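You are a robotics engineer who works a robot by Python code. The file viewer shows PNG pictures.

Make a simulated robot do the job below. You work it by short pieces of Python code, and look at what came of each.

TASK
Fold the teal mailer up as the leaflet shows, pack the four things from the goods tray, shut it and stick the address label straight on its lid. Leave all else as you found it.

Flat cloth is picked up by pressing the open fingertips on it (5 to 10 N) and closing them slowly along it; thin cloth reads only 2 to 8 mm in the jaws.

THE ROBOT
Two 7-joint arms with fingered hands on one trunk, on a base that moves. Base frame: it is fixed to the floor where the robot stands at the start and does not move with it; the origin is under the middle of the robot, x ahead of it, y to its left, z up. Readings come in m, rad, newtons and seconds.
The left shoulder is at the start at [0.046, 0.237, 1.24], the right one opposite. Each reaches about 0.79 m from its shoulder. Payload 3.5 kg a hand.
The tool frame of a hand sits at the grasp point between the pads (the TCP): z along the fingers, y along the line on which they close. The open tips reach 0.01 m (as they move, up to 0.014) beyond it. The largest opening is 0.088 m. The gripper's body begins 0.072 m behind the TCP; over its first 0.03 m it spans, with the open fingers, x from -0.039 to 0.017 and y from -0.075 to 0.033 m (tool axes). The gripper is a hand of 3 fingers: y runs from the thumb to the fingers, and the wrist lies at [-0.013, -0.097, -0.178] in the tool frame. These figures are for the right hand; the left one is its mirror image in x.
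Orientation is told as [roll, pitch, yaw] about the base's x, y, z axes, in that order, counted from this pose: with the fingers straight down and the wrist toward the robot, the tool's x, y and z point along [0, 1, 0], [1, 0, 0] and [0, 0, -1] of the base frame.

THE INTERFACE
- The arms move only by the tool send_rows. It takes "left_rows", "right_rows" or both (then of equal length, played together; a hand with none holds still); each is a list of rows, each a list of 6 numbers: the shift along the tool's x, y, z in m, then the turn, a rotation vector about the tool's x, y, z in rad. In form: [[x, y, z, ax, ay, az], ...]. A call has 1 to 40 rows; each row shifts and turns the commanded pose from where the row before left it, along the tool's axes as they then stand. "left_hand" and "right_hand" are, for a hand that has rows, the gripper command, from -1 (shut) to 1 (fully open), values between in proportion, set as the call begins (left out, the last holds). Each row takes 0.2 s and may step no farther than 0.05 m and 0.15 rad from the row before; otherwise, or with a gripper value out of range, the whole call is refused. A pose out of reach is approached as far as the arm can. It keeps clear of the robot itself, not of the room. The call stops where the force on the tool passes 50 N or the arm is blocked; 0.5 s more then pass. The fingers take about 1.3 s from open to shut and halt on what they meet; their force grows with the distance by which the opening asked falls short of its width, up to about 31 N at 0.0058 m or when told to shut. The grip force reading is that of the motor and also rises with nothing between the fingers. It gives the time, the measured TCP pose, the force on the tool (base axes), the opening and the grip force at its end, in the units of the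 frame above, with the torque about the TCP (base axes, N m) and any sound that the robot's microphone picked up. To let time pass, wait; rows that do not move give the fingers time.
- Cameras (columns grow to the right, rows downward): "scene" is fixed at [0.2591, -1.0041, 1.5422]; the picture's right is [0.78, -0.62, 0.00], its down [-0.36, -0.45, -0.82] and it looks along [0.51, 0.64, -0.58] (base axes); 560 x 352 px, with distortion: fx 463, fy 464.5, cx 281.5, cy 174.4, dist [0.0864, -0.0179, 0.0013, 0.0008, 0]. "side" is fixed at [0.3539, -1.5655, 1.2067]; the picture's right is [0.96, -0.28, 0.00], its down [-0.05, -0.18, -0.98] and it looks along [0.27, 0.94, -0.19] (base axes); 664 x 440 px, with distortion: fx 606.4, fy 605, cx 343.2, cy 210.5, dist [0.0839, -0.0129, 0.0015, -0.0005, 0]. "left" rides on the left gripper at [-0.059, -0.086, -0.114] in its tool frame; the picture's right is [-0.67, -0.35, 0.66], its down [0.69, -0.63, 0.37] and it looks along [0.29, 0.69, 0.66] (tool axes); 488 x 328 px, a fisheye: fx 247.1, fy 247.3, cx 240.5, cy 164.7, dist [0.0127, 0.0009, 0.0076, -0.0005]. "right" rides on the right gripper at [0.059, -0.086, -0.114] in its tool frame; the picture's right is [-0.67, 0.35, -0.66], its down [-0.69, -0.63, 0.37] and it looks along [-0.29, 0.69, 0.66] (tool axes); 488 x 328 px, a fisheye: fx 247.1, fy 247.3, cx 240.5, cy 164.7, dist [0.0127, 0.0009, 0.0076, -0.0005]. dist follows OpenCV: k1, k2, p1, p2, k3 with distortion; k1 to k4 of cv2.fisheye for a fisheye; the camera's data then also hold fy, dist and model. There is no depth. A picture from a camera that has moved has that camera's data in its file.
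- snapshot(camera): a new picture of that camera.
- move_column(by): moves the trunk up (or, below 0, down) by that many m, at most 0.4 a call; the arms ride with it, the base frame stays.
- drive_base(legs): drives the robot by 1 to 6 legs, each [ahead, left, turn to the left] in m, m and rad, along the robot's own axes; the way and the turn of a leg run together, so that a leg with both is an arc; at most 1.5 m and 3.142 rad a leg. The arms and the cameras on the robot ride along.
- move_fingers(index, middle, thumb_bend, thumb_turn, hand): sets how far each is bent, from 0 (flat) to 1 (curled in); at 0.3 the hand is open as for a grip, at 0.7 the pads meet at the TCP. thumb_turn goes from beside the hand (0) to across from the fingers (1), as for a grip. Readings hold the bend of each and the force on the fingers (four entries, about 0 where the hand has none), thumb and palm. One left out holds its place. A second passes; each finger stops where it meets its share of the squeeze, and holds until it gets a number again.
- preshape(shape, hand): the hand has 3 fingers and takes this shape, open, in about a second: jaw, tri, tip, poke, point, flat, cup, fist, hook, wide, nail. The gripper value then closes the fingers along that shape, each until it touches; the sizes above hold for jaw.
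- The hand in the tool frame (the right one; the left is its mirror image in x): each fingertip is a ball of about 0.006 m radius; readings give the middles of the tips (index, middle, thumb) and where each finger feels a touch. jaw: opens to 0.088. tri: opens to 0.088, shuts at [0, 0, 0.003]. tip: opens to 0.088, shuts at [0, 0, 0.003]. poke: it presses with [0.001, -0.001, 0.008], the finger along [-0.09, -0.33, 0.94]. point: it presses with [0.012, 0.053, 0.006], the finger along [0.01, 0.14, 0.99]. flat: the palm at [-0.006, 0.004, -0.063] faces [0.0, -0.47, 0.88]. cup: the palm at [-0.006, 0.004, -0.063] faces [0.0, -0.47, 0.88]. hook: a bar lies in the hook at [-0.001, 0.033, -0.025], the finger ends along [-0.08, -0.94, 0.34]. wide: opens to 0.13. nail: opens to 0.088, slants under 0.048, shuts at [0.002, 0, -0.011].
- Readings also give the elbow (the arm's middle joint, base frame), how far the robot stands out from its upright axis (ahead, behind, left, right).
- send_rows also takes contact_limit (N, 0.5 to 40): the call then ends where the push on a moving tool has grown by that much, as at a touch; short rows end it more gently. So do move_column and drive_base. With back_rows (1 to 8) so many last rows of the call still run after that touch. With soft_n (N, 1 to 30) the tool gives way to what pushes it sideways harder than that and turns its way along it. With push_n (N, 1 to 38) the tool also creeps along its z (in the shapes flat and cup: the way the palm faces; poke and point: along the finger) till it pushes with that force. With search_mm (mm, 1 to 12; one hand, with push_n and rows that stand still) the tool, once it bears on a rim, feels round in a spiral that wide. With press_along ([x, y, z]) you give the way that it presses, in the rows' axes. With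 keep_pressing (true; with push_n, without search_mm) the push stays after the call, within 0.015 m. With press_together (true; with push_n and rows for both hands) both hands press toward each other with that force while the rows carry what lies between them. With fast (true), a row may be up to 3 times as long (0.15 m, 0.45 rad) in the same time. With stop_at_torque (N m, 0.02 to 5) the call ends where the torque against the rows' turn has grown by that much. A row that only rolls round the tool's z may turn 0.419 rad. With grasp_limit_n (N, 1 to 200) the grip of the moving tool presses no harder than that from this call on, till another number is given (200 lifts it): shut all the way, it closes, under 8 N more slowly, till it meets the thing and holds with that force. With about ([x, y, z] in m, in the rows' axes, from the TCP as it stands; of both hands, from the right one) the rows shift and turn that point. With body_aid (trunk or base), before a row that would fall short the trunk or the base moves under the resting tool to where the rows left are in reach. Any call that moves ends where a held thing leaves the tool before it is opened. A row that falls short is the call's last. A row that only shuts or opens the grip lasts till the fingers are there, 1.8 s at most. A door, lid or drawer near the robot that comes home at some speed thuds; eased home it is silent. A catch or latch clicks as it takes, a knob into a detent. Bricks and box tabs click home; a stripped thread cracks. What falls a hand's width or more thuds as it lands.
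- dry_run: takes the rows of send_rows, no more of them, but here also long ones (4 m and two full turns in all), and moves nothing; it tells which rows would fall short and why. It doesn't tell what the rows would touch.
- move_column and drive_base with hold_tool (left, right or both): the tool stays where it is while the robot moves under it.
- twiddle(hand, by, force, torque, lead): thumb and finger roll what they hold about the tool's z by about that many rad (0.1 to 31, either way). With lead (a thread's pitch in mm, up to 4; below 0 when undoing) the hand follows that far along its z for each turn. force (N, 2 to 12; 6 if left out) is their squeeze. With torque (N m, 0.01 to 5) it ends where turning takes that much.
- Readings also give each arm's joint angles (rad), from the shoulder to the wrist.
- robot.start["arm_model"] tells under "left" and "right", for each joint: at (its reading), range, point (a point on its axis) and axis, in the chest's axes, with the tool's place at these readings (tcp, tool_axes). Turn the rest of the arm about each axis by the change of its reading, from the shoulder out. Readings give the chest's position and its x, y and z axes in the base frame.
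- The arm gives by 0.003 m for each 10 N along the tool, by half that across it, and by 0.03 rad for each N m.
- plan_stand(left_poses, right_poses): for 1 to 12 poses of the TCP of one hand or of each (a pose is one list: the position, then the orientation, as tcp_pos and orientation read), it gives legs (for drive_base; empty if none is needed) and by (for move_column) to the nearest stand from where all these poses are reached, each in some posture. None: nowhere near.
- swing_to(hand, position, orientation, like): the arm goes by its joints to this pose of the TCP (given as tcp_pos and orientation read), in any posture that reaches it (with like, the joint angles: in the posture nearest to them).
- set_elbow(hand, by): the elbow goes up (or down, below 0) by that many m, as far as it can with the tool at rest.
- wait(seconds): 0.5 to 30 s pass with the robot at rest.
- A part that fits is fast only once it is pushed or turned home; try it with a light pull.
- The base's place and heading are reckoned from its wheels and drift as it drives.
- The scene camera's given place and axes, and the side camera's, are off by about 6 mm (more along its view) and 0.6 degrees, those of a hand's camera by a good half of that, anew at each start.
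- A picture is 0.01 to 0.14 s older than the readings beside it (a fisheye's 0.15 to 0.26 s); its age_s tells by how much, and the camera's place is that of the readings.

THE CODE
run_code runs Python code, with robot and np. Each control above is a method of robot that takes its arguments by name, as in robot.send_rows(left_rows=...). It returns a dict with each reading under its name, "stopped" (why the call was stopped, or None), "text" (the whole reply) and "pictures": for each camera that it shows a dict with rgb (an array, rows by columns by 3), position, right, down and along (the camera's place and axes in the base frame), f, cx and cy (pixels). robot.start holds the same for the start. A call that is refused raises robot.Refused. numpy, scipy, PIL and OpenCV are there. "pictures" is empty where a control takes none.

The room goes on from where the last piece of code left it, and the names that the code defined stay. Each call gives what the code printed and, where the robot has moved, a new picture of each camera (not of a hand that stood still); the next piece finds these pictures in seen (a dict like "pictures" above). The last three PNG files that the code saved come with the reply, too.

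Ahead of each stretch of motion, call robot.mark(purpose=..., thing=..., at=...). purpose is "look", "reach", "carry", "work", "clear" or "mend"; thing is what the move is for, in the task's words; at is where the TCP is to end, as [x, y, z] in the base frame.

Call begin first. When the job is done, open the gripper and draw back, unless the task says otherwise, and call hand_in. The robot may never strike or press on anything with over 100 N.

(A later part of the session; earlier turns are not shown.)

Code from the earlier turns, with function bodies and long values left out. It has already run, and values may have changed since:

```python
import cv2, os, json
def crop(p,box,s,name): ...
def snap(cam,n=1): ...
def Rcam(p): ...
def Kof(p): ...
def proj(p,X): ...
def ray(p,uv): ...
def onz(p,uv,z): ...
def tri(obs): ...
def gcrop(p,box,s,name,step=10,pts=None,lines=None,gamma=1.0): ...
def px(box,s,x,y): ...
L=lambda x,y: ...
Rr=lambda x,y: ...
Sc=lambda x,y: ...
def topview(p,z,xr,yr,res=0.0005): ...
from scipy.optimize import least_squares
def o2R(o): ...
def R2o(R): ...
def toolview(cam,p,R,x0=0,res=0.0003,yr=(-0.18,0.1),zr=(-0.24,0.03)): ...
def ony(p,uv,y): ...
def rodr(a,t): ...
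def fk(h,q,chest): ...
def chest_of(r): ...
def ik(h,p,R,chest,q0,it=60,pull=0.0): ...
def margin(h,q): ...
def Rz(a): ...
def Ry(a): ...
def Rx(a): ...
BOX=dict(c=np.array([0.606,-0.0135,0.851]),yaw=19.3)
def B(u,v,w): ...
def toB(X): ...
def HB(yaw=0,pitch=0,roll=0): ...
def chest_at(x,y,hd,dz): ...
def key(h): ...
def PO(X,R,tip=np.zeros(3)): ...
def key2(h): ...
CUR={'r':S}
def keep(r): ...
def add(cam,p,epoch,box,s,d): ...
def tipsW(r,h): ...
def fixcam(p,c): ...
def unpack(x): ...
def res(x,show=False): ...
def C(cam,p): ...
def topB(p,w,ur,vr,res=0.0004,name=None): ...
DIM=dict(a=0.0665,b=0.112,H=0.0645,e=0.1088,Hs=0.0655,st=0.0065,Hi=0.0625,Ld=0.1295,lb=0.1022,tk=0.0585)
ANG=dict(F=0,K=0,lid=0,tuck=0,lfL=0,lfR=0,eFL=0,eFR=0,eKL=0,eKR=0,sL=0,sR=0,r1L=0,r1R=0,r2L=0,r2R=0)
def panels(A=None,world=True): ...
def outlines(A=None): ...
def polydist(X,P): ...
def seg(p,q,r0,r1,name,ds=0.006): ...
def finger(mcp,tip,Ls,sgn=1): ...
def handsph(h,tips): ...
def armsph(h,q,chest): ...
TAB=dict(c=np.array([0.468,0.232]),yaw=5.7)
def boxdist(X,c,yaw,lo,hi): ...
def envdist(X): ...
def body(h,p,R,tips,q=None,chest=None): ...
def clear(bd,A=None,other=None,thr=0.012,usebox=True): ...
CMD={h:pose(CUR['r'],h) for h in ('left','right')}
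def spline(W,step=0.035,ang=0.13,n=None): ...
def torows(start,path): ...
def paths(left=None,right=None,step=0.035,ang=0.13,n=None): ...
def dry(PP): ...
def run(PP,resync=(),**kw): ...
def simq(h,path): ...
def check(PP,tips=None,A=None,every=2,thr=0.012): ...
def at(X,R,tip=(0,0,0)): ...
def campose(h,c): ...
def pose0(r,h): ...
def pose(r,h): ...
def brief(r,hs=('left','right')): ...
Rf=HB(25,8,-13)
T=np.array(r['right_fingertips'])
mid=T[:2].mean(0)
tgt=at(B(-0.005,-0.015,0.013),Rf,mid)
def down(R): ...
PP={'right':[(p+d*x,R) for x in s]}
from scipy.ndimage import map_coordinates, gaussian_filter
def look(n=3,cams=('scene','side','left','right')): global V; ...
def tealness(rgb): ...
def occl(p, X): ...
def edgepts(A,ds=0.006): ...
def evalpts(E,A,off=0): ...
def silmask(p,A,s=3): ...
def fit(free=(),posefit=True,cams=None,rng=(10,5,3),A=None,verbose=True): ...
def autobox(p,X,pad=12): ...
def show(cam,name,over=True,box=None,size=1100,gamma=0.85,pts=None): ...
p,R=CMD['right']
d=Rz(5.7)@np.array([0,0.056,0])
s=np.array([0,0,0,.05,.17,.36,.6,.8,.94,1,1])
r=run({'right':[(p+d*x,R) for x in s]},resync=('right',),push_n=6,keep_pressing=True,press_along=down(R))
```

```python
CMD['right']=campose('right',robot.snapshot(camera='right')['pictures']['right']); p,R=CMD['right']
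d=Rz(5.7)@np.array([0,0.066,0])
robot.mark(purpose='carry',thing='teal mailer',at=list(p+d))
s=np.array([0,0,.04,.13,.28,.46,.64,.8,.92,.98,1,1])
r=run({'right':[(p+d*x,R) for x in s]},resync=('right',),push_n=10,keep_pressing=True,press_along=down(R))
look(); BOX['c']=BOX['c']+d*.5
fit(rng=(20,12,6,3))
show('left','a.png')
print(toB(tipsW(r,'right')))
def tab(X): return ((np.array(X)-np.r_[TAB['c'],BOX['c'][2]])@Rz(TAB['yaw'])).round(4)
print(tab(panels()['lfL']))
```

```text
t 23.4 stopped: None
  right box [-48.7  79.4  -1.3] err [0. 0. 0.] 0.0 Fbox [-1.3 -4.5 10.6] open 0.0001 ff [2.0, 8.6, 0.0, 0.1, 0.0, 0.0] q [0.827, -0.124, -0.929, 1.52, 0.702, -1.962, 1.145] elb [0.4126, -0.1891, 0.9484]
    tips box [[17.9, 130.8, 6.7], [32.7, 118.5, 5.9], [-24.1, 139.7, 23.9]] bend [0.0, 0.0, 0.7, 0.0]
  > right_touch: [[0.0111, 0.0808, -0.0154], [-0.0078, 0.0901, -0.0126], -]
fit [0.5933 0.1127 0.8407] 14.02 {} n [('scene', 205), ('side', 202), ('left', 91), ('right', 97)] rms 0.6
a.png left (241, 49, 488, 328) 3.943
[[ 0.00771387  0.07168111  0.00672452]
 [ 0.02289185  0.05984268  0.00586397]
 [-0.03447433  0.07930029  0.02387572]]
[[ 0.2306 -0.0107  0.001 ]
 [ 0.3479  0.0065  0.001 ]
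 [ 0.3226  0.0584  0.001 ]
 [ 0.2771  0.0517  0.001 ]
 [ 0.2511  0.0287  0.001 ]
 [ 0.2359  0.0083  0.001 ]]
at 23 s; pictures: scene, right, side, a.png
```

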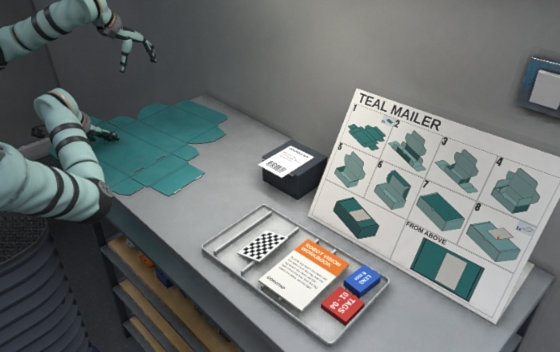

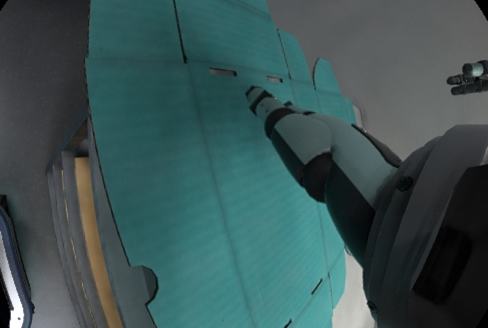

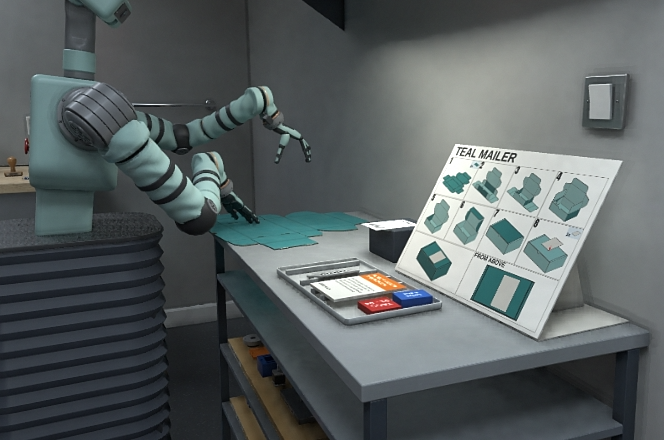

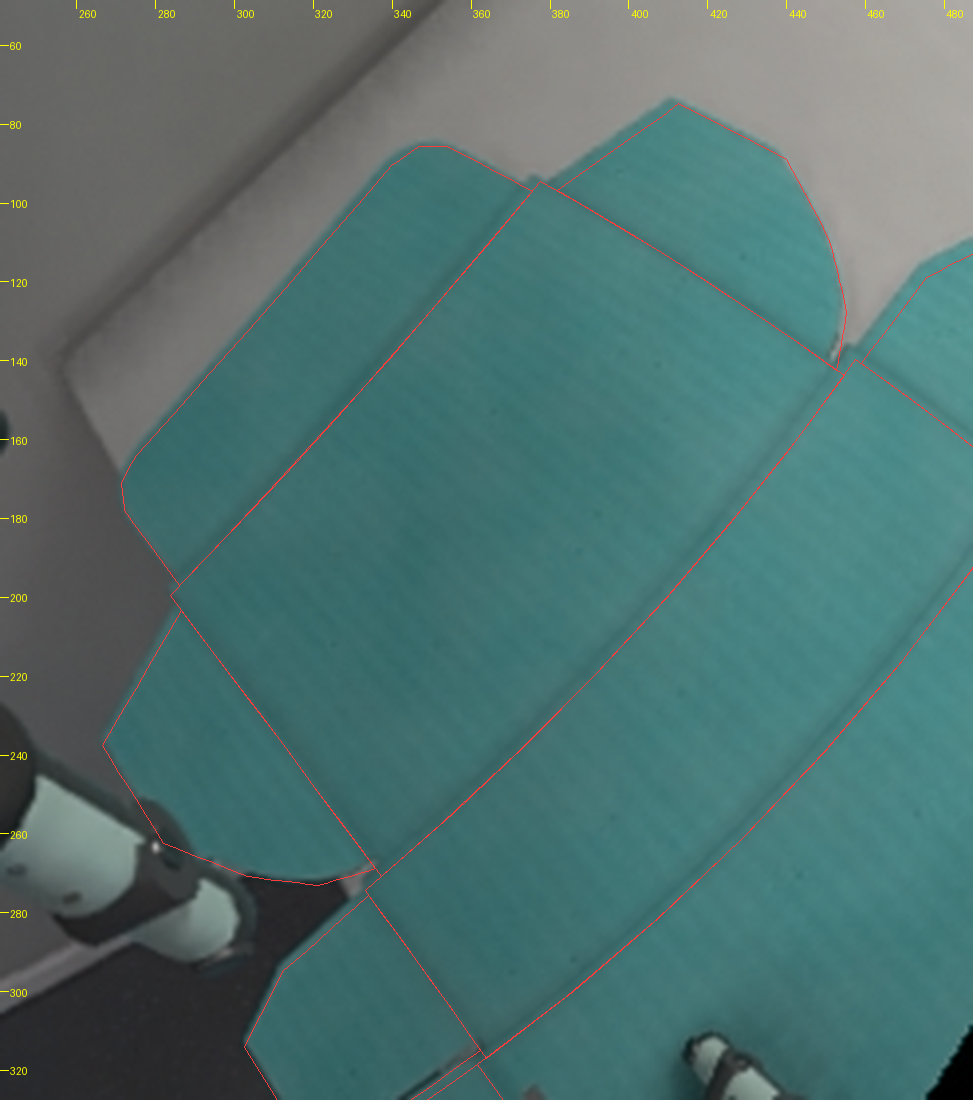

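```python
robot.mark(purpose='reach',thing='teal mailer back wall',at=list(B(0.24,0.128,-0.015)))
r=keep(robot.preshape(shape='hook',hand='left')); brief(r,('left',)); print(r['left_fingertips'],r['right_force'])
CMD['left']=pose(r,'left')
look(); gcrop(V['left'],(60,80,330,320),4.5,'a.png',20,gamma=0.6,pts=tipsW(r,'left'))
toolview(V['side'],*pose(r,'left')).save('b.png')
```

```text
t 25.0 stopped: None
  left box [150.7  72.8 179.7] err [1.  0.6 0.1] 0.1 Fbox [ 0.1 -1.3  0. ] open 0.0399 ff [0.1, 0.0, 0.0, 0.1, 0.0, 0.0] q [1.086, 0.798, -0.532, 1.634, 1.358, -1.89, 1.335] elb [0.3979, 0.3576, 1.0847]
    tips box [[180.3, 63.9, 191.4], [185.0, 78.6, 186.4], [188.2, 28.0, 215.3]] bend [0.56, 0.48, 0.74, 0.13]
  > right_touch: [[0.0115, 0.0816, -0.0162], [-0.008, 0.0893, -0.0124], -]
[[-0.0065, 0.0302, -0.0118], [0.0085, 0.0337, -0.0067], [-0.0416, 0.0409, -0.0358]] [2.1, -2.3, 9.1]
at 25 s; pictures: scene, right, left, side, a.png, b.png
```

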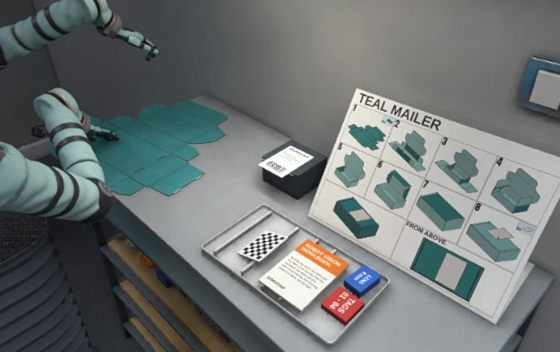

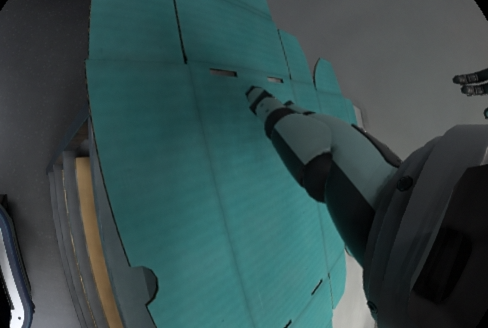

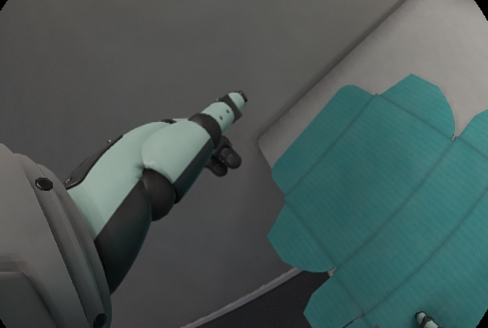

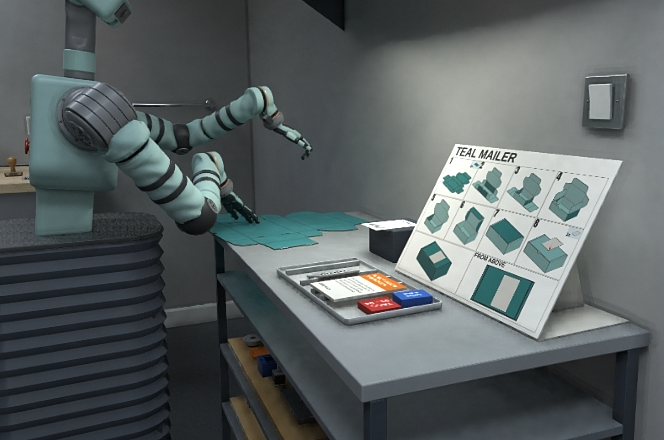

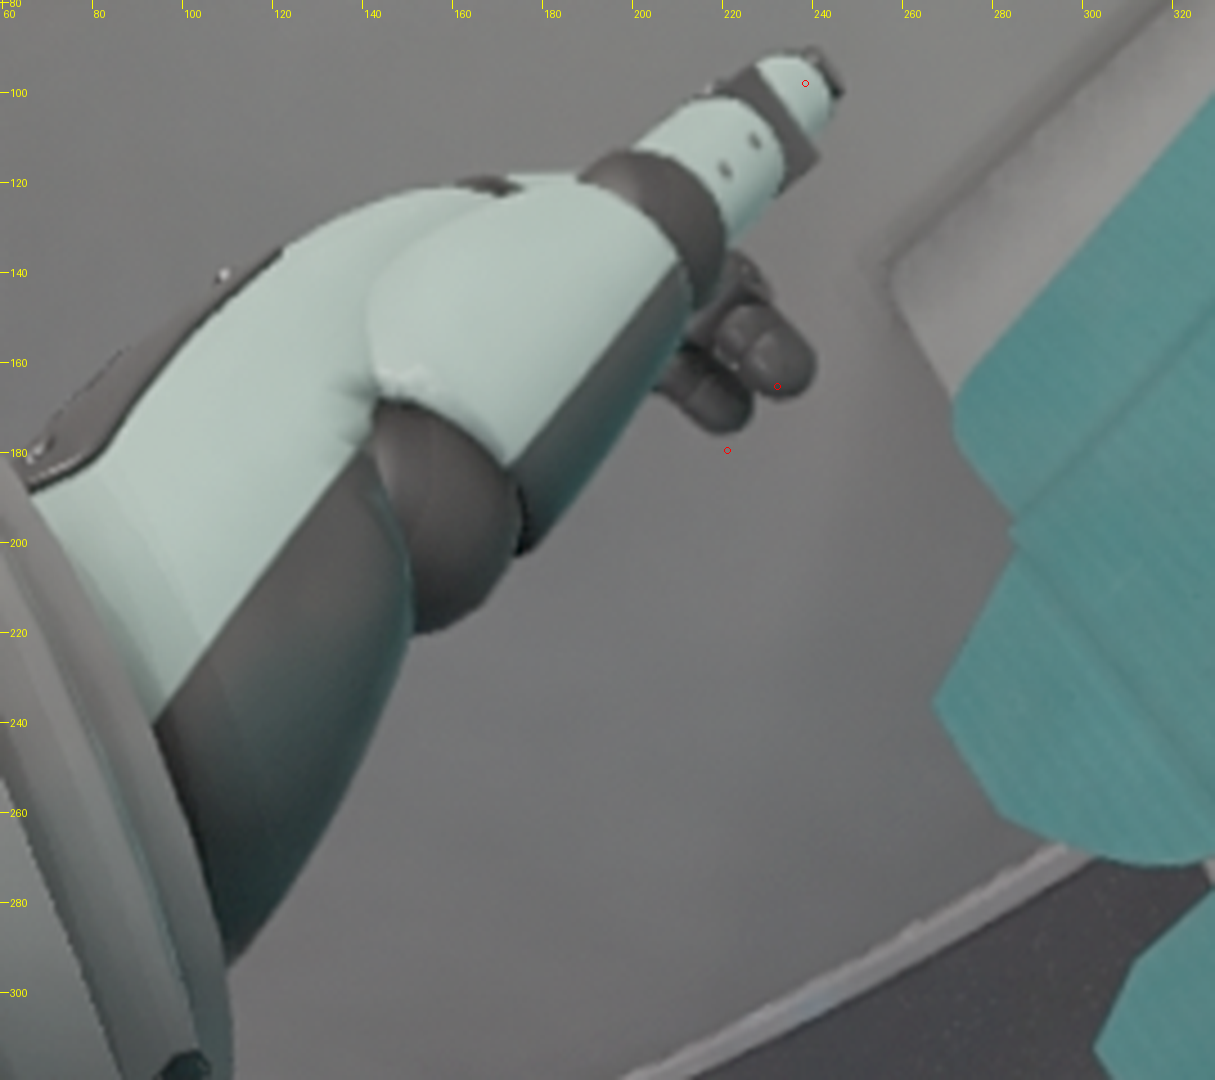

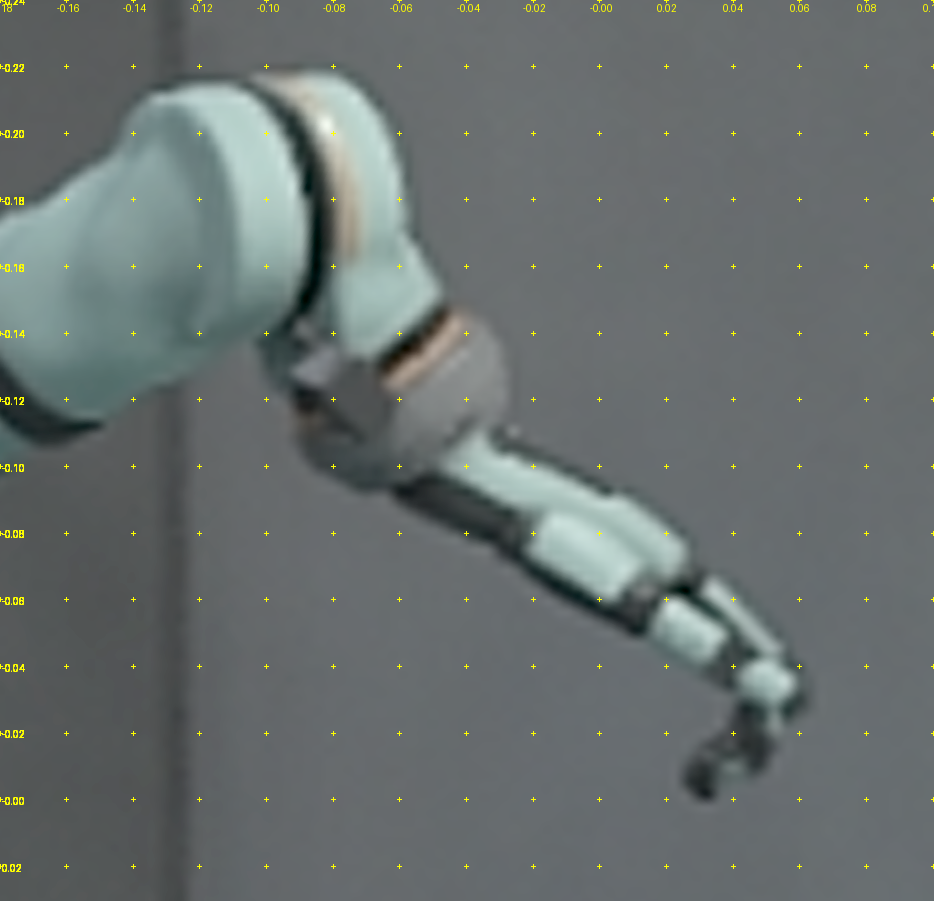

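```python
r=keep(robot.move_fingers(hand='left',index=0.72,middle=0.72,thumb_bend=0.0,thumb_turn=1.0)); brief(r,('left',)); print(r['left_fingertips'])
look(); gcrop(V['left'],(60,80,380,328),4,'a.png',20,gamma=0.6,pts=tipsW(r,'left'))
toolview(V['side'],*pose(r,'left')).save('b.png')
```

```text
t 27.1 stopped: None
  left box [152.3  72.8 180.8] err [ 1.6 -0.1  1. ] 0.1 Fbox [0.6 0.  0.3] open 0.0528 ff [0.0, 0.0, 0.0, 0.0, 0.1, 0.0] q [1.087, 0.798, -0.531, 1.628, 1.36, -1.888, 1.332] elb [0.3979, 0.3576, 1.0847]
    tips box [[154.5, 68.6, 179.3], [155.4, 81.7, 180.3], [86.2, 63.5, 186.7]] bend [0.72, 0.72, 0.06, 0.85]
  > right_touch: [[0.0099, 0.0809, -0.017], [-0.0081, 0.089, -0.0142], -]
[[-0.004, 0.0026, 0.0014], [0.0092, 0.0024, 0.0005], [-0.0146, -0.0651, -0.0058]]
at 27 s; pictures: scene, left, side, a.png, b.png
```

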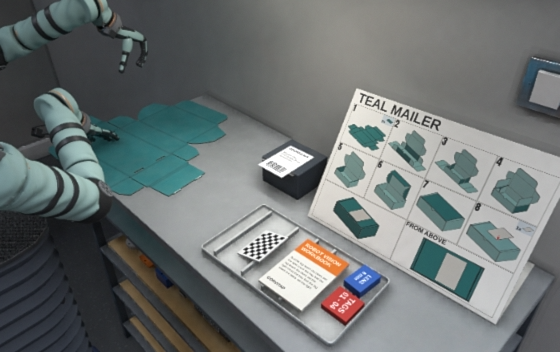

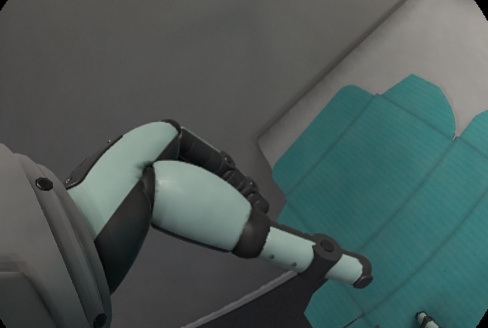

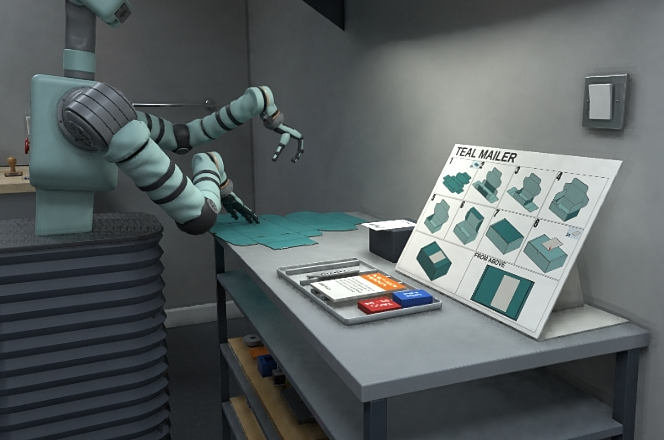

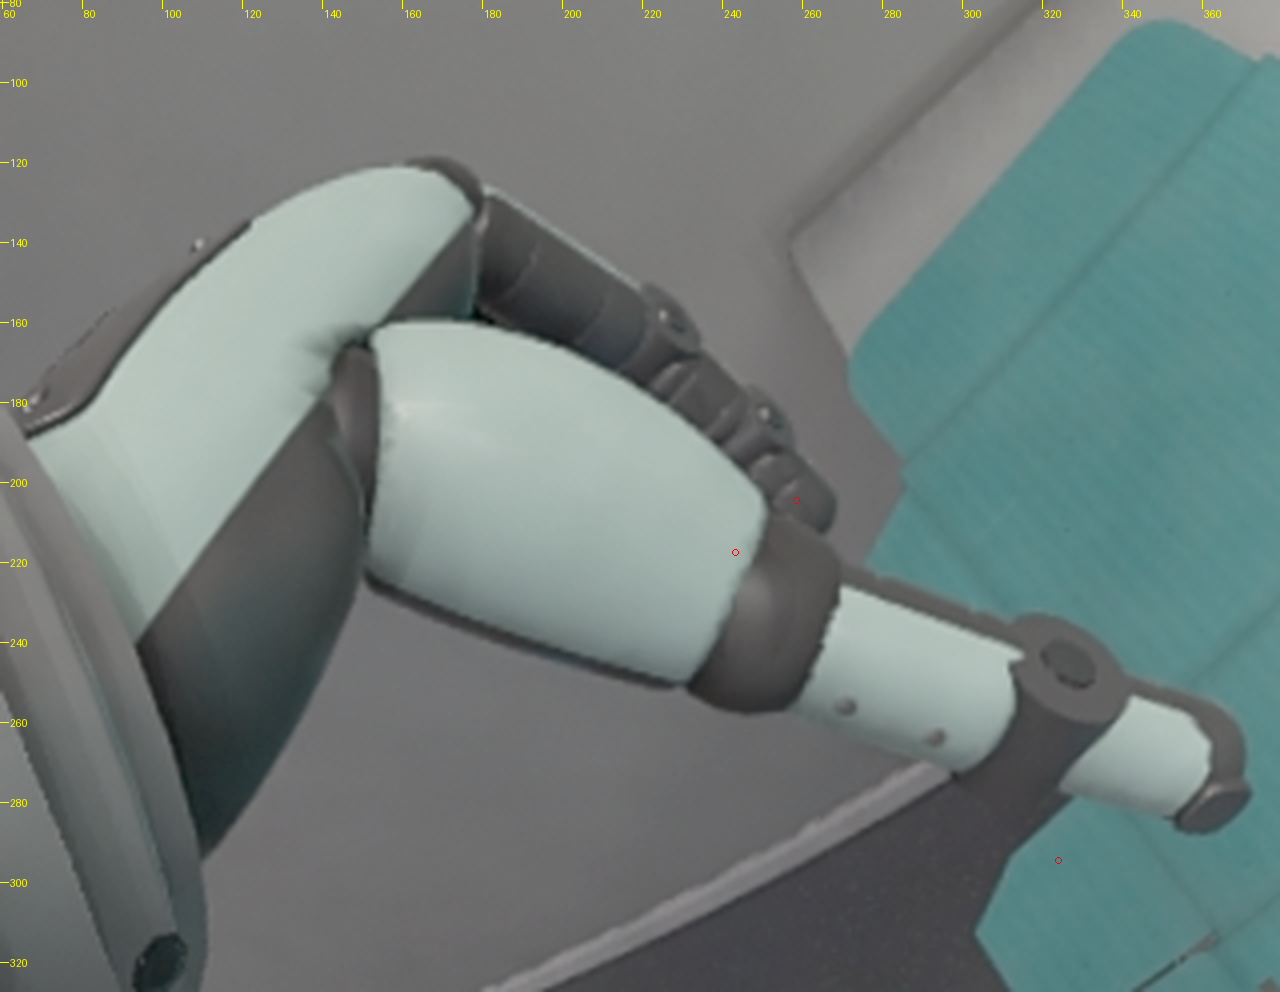

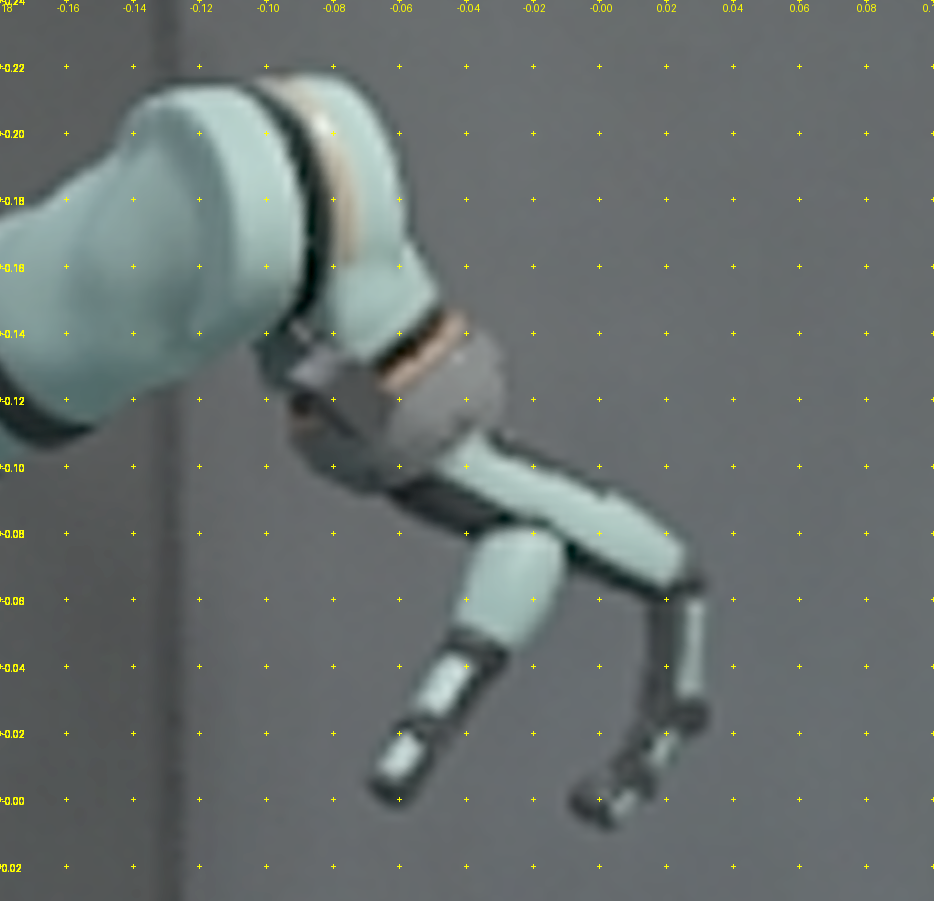

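```python
CMD['left']=pose(r,'left')
p,R=CMD['left']; dd=ray(V['left'],(360,272))[0]; o=V['left']['position']
for t in (0.10,0.105,0.11,0.115): print(((o+dd*t-p)@R).round(4))
TL=np.array([[-0.004,0.0026,0.0014],[0.0092,0.0024,0.0005],[-0.027,-0.066,-0.009]])
ch=chest_of(r); q0=np.array(r['left_joint angles'])
for yaw in (-15,0,15):
  for pit in (-10,0,8):
    for rol in (0,-20,-35):
        R=HB(yaw,pit,rol); P_=at(B(0.256,0.13,-0.012),R,TL[0]); q,e=ik('left',*P_,ch,q0,pull=0.1)
        print(yaw,pit,rol,'e%.3f el%.2f'%(e,q[3]),'thumb',(toB(P_[0]+R@TL[2])*1000).round(0))
```

```text
[-0.0362 -0.0676 -0.0176]
[-0.0352 -0.0669 -0.0128]
[-0.0342 -0.0662 -0.0079]
[-0.0331 -0.0655 -0.0031]
-15 -10 0 e0.000 el0.85 thumb [183. 126. -14.]
-15 -10 -20 e0.000 el0.43 thumb [183. 131.  -7.]
-15 -10 -35 e0.033 el0.16 thumb [184. 136.  -3.]
-15 0 0 e0.000 el0.60 thumb [184. 126.  -2.]
-15 0 -20 e0.018 el0.42 thumb [185. 130.   6.]
-15 0 -35 e0.045 el0.03 thumb [186. 135.  10.]
-15 8 0 e0.009 el0.40 thumb [186. 125.   8.]
-15 8 -20 e0.035 el0.38 thumb [188. 130.  15.]
-15 8 -35 e0.054 el0.42 thumb [190. 134.  19.]
0 -10 0 e0.000 el0.94 thumb [187. 107. -14.]
0 -10 -20 e0.000 el0.83 thumb [185. 112.  -7.]
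0 -10 -35 e0.000 el0.58 thumb [185. 117.  -3.]
0 0 0 e0.000 el0.71 thumb [187. 107.  -2.]
0 0 -20 e0.000 el0.59 thumb [187. 112.   6.]
0 0 -35 e0.001 el0.21 thumb [187. 117.  10.]
0 8 0 e0.001 el0.22 thumb [190. 107.   8.]
0 8 -20 e0.008 el0.35 thumb [191. 112.  15.]
0 8 -35 e0.021 el0.42 thumb [191. 117.  19.]
15 -10 0 e0.000 el0.93 thumb [195.  90. -14.]
15 -10 -20 e0.000 el0.99 thumb [192.  94.  -7.]
15 -10 -35 e0.000 el0.92 thumb [190.  99.  -3.]
15 0 0 e0.000 el0.71 thumb [196.  90.  -2.]
15 0 -20 e0.000 el0.82 thumb [194.  95.   6.]
15 0 -35 e0.000 el0.79 thumb [193. 100.  10.]
15 8 0 e0.000 el0.26 thumb [198.  91.   8.]
15 8 -20 e0.000 el0.59 thumb [197.  96.  15.]
15 8 -35 e0.000 el0.61 thumb [197. 101.  19.]
at 27 s; pictures: none, as the robot has not moved
```

```python
TL=np.array([[-0.004,0.0026,0.0014],[0.0092,0.0024,0.0005],[-0.034,-0.066,-0.009]])
Rk=HB(12,4,-30)
W=[at(B(0.25,0.12,0.07),HB(8,3,-22),TL[0]),at(B(0.263,0.123,0.02),Rk,TL[0]),at(B(0.262,0.123,-0.012),Rk,TL[0])]
PP=paths(left=W,step=0.025); check(PP,tips={'left':TL}); dry(PP)
def arcK(th,r_,v,off=0.007):
    t=np.radians(th); return B(DIM['a']+r_*np.cos(t)+off*np.sin(t),v,0.001+r_*np.sin(t)-off*np.cos(t))
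for th,r_ in [(0,.170),(15,.166),(45,.162),(90,.16),(110,.16),(125,.16)]:
    Rr_=HB(12,4-max(0,th-45)*0.3,-30); P_=at(arcK(th,r_,0.123),Rr_,TL[0]); q,e=ik('left',*P_,ch,q0,pull=0.1)
    bdR=body('right',*pose(CUR['r'],'right'),CUR['r']['right_fingertips'],np.array(CUR['r']['right_joint angles']),ch)
    print(th,round(margin('left',q),2),clear(body('left',*P_,TL,q,ch),dict(K=th),bdR),'| R:',clear(bdR,dict(K=th)))
```

```text
0 left m1.01 e0.000 
0 right middle3~base:-1 index3~base:1 middle3~table:1 index3~table:3
2 left m1.15 e0.000 
2 right middle3~base:-1 index3~base:1 middle3~table:1 index3~table:3
4 left m1.07 e0.000 
4 right middle3~base:-1 index3~base:1 middle3~table:1 index3~table:3
6 left m0.87 e0.000 
6 right middle3~base:-1 index3~base:1 middle3~table:1 index3~table:3
8 left m0.66 e0.000 middle3~lfL:11
8 right middle3~base:-1 index3~base:1 middle3~table:1 index3~table:3
9 left m0.56 e0.000 thumb2~lid:9 thumb2~table:11
9 right middle3~base:-1 index3~base:1 middle3~table:1 index3~table:3
every row is in reach
left fingertips at the last pose, as now bent (base frame): [[0.814, 0.296, 0.829], [0.809, 0.306, 0.823], [0.757, 0.261, 0.845]]
0 0.87 index3~lfL:-4 index2~lfL:-1 middle2~lfL:4 middle3~lfL:4 | R: middle3~base:-2 index3~base:-1 middle3~table:0 index3~table:1 middle2~base:11
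15 1.05 index2~lfL:-3 index3~lfL:-3 middle2~lfL:3 middle3~lfL:4 | R: middle3~base:-2 index3~base:-1 middle3~table:0 index3~table:1 middle2~base:11
45 1.06 index3~lfL:0 middle3~lfL:2 index2~lfL:4 middle2~lfL:8 | R: middle3~base:-2 index3~base:-1 middle3~table:0 index3~table:1 middle2~base:11
90 0.38 middle3~lfL:-2 index3~lfL:0 middle2~lfL:10 index2~lfL:11 | R: middle3~base:-2 index3~base:-1 middle3~table:0 index3~table:1 middle2~base:11
110 0.15 middle3~lfL:-3 index3~lfL:0 middle2~lfL:10 | R: middle3~base:-2 index3~base:-1 middle3~table:0 index3~table:1 middle2~base:11
125 0.02 middle3~lfL:-4 index3~lfL:0 middle2~lfL:10 | R: middle3~base:-2 index3~base:-1 middle3~table:0 index3~table:1 middle2~base:11
at 27 s; pictures: scene, side
```

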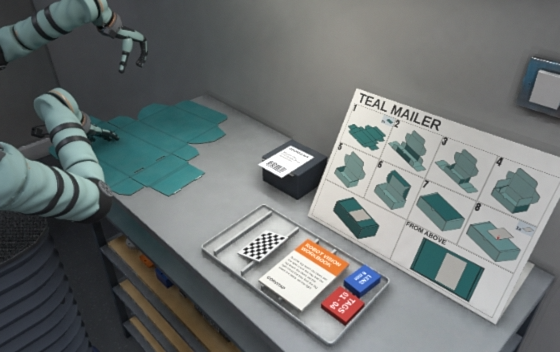

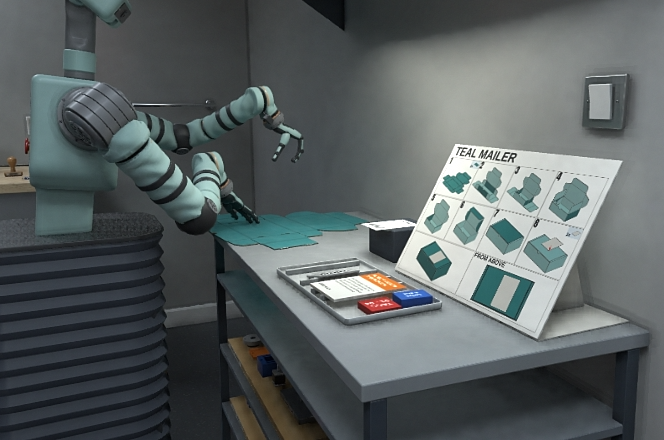

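```python
print(((np.array([0.757,0.261,0.845])-PP['left'][-1][0])@Rk).round(4))
Rk=HB(12,7,-32)
W=[at(B(0.25,0.12,0.07),HB(8,4,-22),TL[0]),at(B(0.262,0.123,0.02),Rk,TL[0]),at(B(0.261,0.123,-0.010),Rk,TL[0])]
PP=paths(left=W,step=0.025); dry(PP)
robot.mark(purpose='reach',thing='teal mailer back wall',at=list(W[-1][0]))
r=run(PP); print(r['left_fingertips'])
look(); fit(rng=(5,3)); show('left','a.png',pts=tipsW(r,'left')); show('right','b.png',box=(250,0,488,200))
```

```text
[-0.0135 -0.068  -0.0063]
every row is in reach
left fingertips at the last pose, as now bent (base frame): [[0.813, 0.295, 0.831], [0.808, 0.306, 0.825], [0.757, 0.262, 0.851]]
t 29.6 stopped: None
  left box [255.3 126.5  -7.9] err [-2.2  0.   2.7] 0.4 Fbox [0.9 2.3 4.3] open 0.0534 ff [0.0, 0.1, 0.0, 0.0, 4.8, 0.0] q [1.014, 0.529, -0.312, 0.616, 1.292, -0.96, 0.637] elb [0.4135, 0.2973, 1.0347]
    tips box [[258.0, 122.2, -5.8], [255.4, 134.2, -13.5], [191.2, 113.2, 7.6]] bend [0.72, 0.72, 0.0, 0.96]
  > left_touch: [-, -, [-0.0013, -0.0661, -0.0035]]
  > right_touch: [[0.0114, 0.0825, -0.0173], [-0.0087, 0.0899, -0.0143], -]
[[-0.0053, 0.0014, 0.0006], [0.0092, 0.0024, 0.0005], [-0.0036, -0.0669, -0.0061]]
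fit [0.5935 0.1119 0.8407] 14.08 {} n [('scene', 196), ('side', 191), ('left', 43), ('right', 90)] rms 0.58
a.png left (78, 63, 488, 328) 2.683
b.png right (250, 0, 488, 200) 4.622
at 30 s; pictures: scene, left, side, a.png, b.png
```

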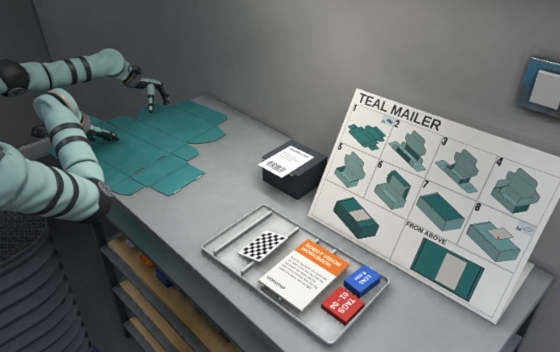

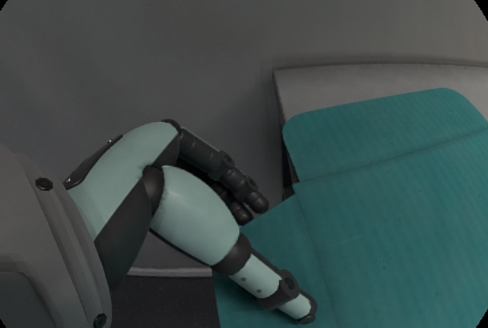

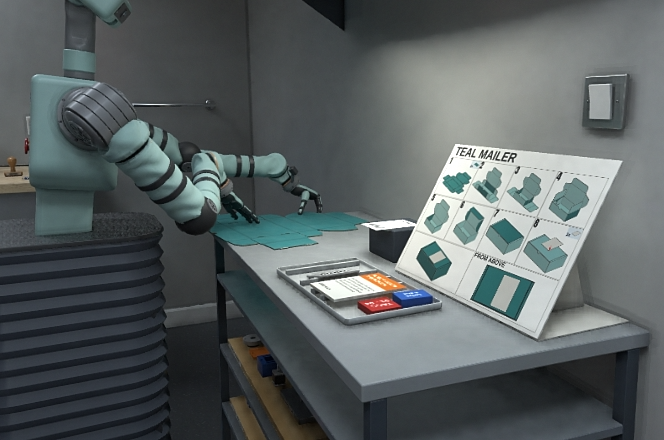

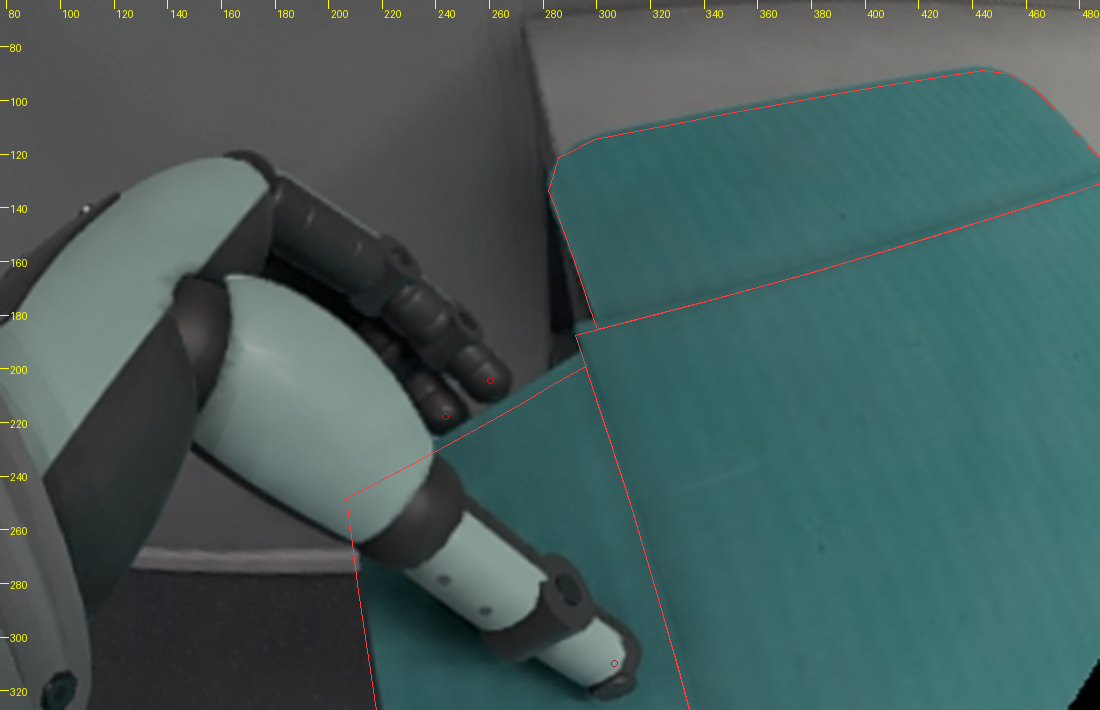

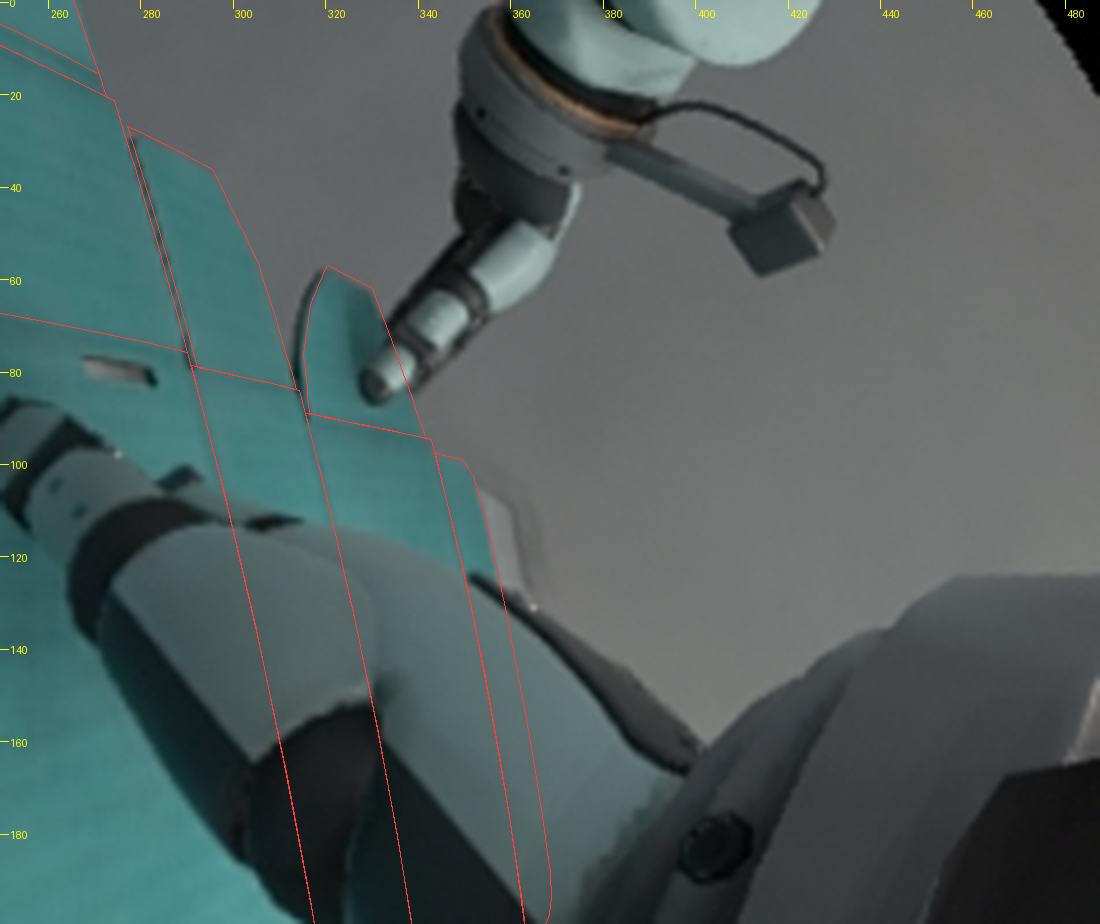

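```python
TL=np.array(r['left_fingertips'])
W=[at(B(0.250,0.123,-0.010),HB(13,13,-32),TL[0]),at(B(0.239,0.123,-0.009),HB(13,15,-32),TL[0]),
   at(arcK(8,.170,.123),HB(12,13,-32),TL[0]),at(arcK(20,.167,.123),HB(9,9,-31),TL[0]),at(arcK(35,.164,.123),HB(5,6,-30),TL[0]),at(arcK(50,.162,.123),HB(0,5,-30),TL[0]),at(arcK(65,.161,.123),HB(-6,5,-30),TL[0]),at(arcK(80,.160,.123),HB(-12,5,-30),TL[0])]
PP={'left':spline([CMD['left']]+W[:3],0.007,0.05)+spline(W[2:],0.016,0.1)}
print(len(PP['left'])); t=robot.dry_run(left_rows=torows(CMD['left'],PP['left']))['text']; print(t)
if t.startswith('every row'):
    robot.mark(purpose='work',thing='teal mailer back wall',at=list(W[-1][0]))
    r=run(PP); print(r['right_force'])
    look(); ANG['K']=78; show('scene','a.png'); show('side','b.png')
```

```text
21
every row is in reach
left fingertips at the last pose, as now bent (base frame): [[0.659, 0.255, 0.997], [0.659, 0.268, 0.991], [0.591, 0.258, 1.008]]
t 34.3 stopped: None
  left box [ 98.3 127.8 153.5] err [-2.3 -0.3 -1.9] 0.4 Fbox [ 1.9  0.5 -0.1] open 0.0505 ff [1.4, 0.0, 0.1, 0.1, 0.1, 0.1] q [0.7, 0.958, -0.199, 1.681, 1.752, -1.536, 1.009] elb [0.3043, 0.4115, 1.0463]
    tips box [[96.5, 123.6, 154.9], [101.8, 135.0, 148.2], [34.4, 139.7, 167.9]] bend [0.73, 0.72, 0.0, 0.93]
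  > left_touch: [[-0.0062, -0.0048, 0.0025], -, -]
  > right_touch: [[0.0105, 0.0826, -0.0179], [-0.0079, 0.0899, -0.0139], -]
[0.5, -2.0, 10.2]
a.png scene (23, 17, 229, 220) 5.34
b.png side (172, 112, 342, 273) 6.471
at 34 s; pictures: scene, left, side, a.png, b.png
```

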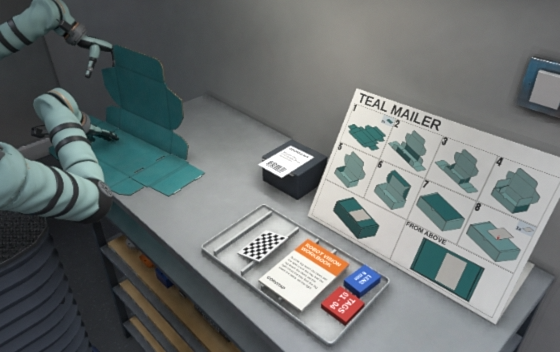

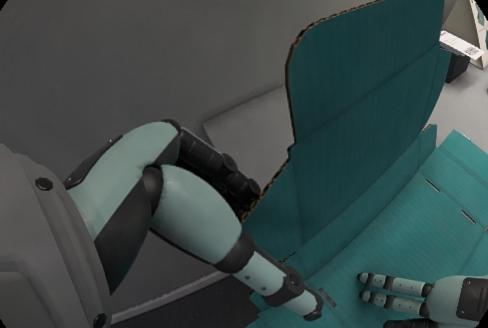

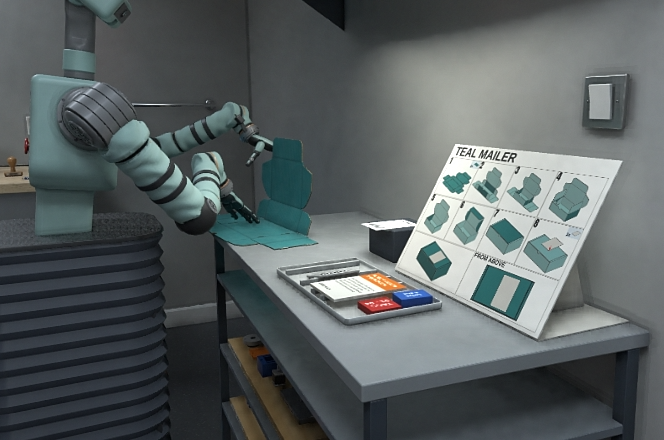

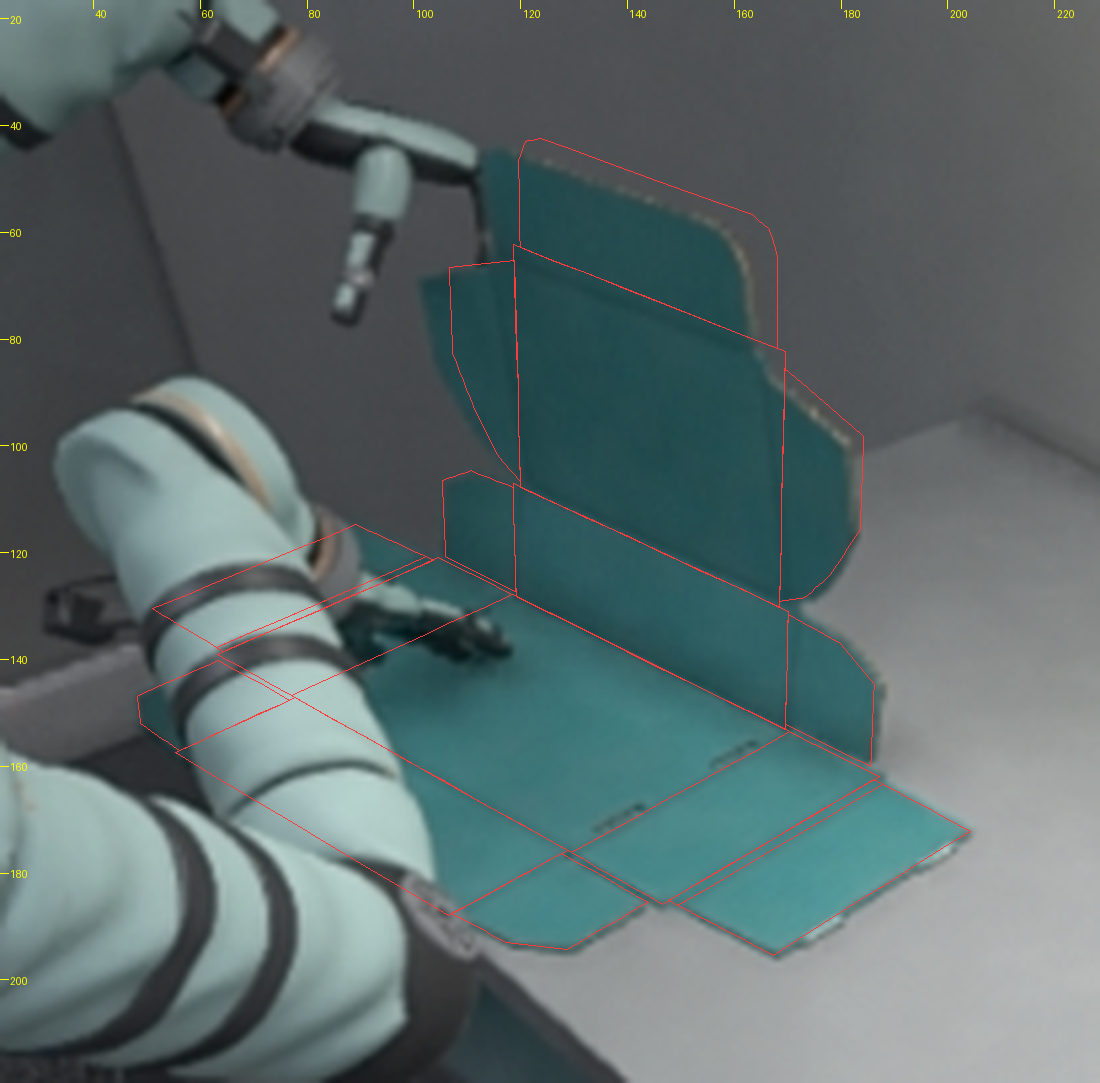

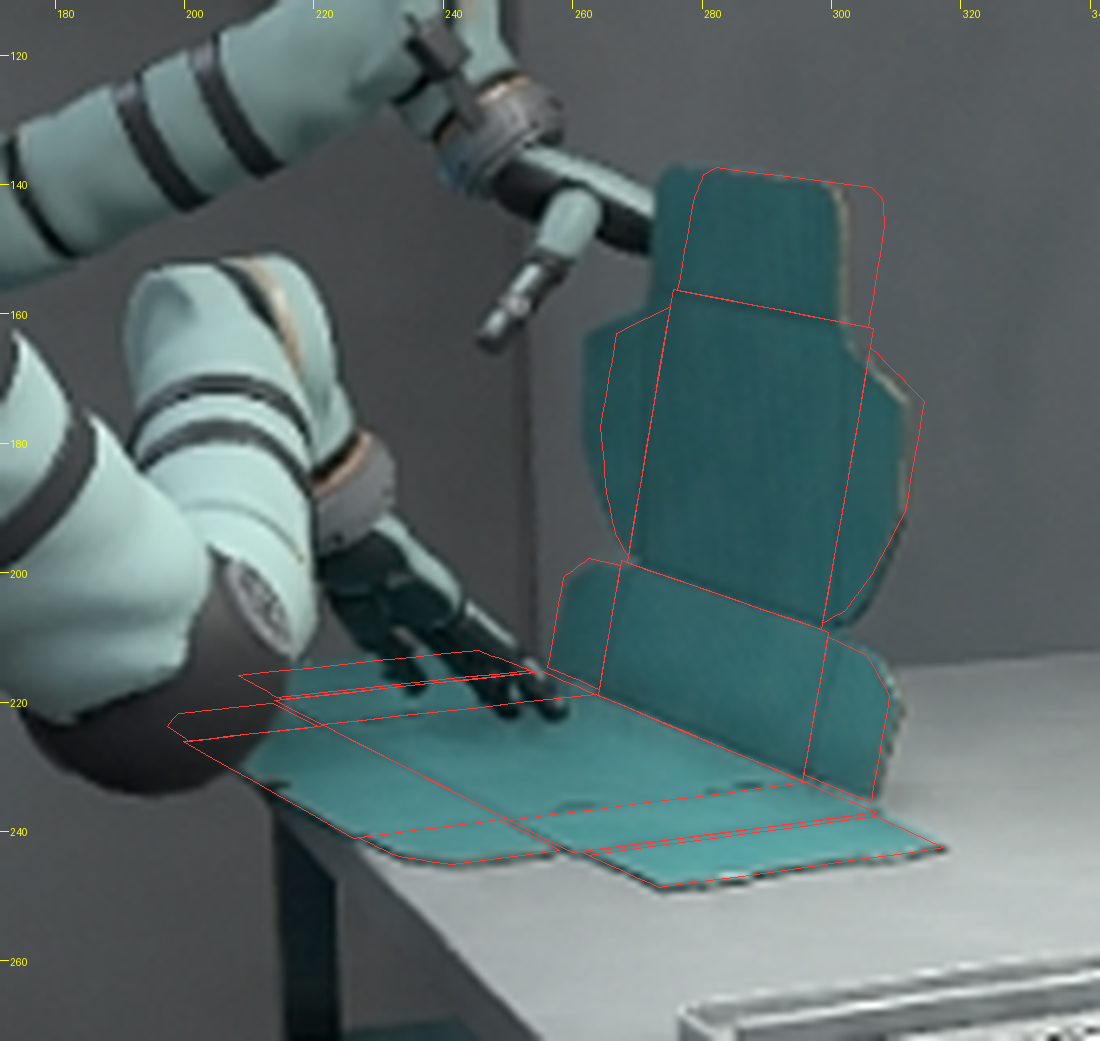

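```python
ANG.update(K=74,lid=10)
fit(free=('K','lid','tuck','lfL','lfR','eKL','eKR'),rng=(10,6,3))
show('left','a.png',box=(200,0,488,328)); show('right','b.png',box=(60,0,488,328))
```

```text
fit [0.5929 0.1124 0.8407] 13.8 {'K': (np.float64(70.4), np.float64(0.7)), 'lid': (np.float64(16.5), np.float64(1.0)), 'tuck': (np.float64(2.8), np.float64(1.2)), 'lfL': (np.float64(11.0), np.float64(1.1)), 'lfR': (np.float64(1.8), np.float64(0.9)), 'eKL': (np.float64(0.8), np.float64(1.0)), 'eKR': (np.float64(1.8), np.float64(0.8))} n [('scene', 201), ('side', 222), ('left', 71), ('right', 68)] rms 0.62
a.png left (200, 0, 488, 328) 3.354
b.png right (60, 0, 488, 328) 2.57
at 34 s; pictures: a.png, b.png
```

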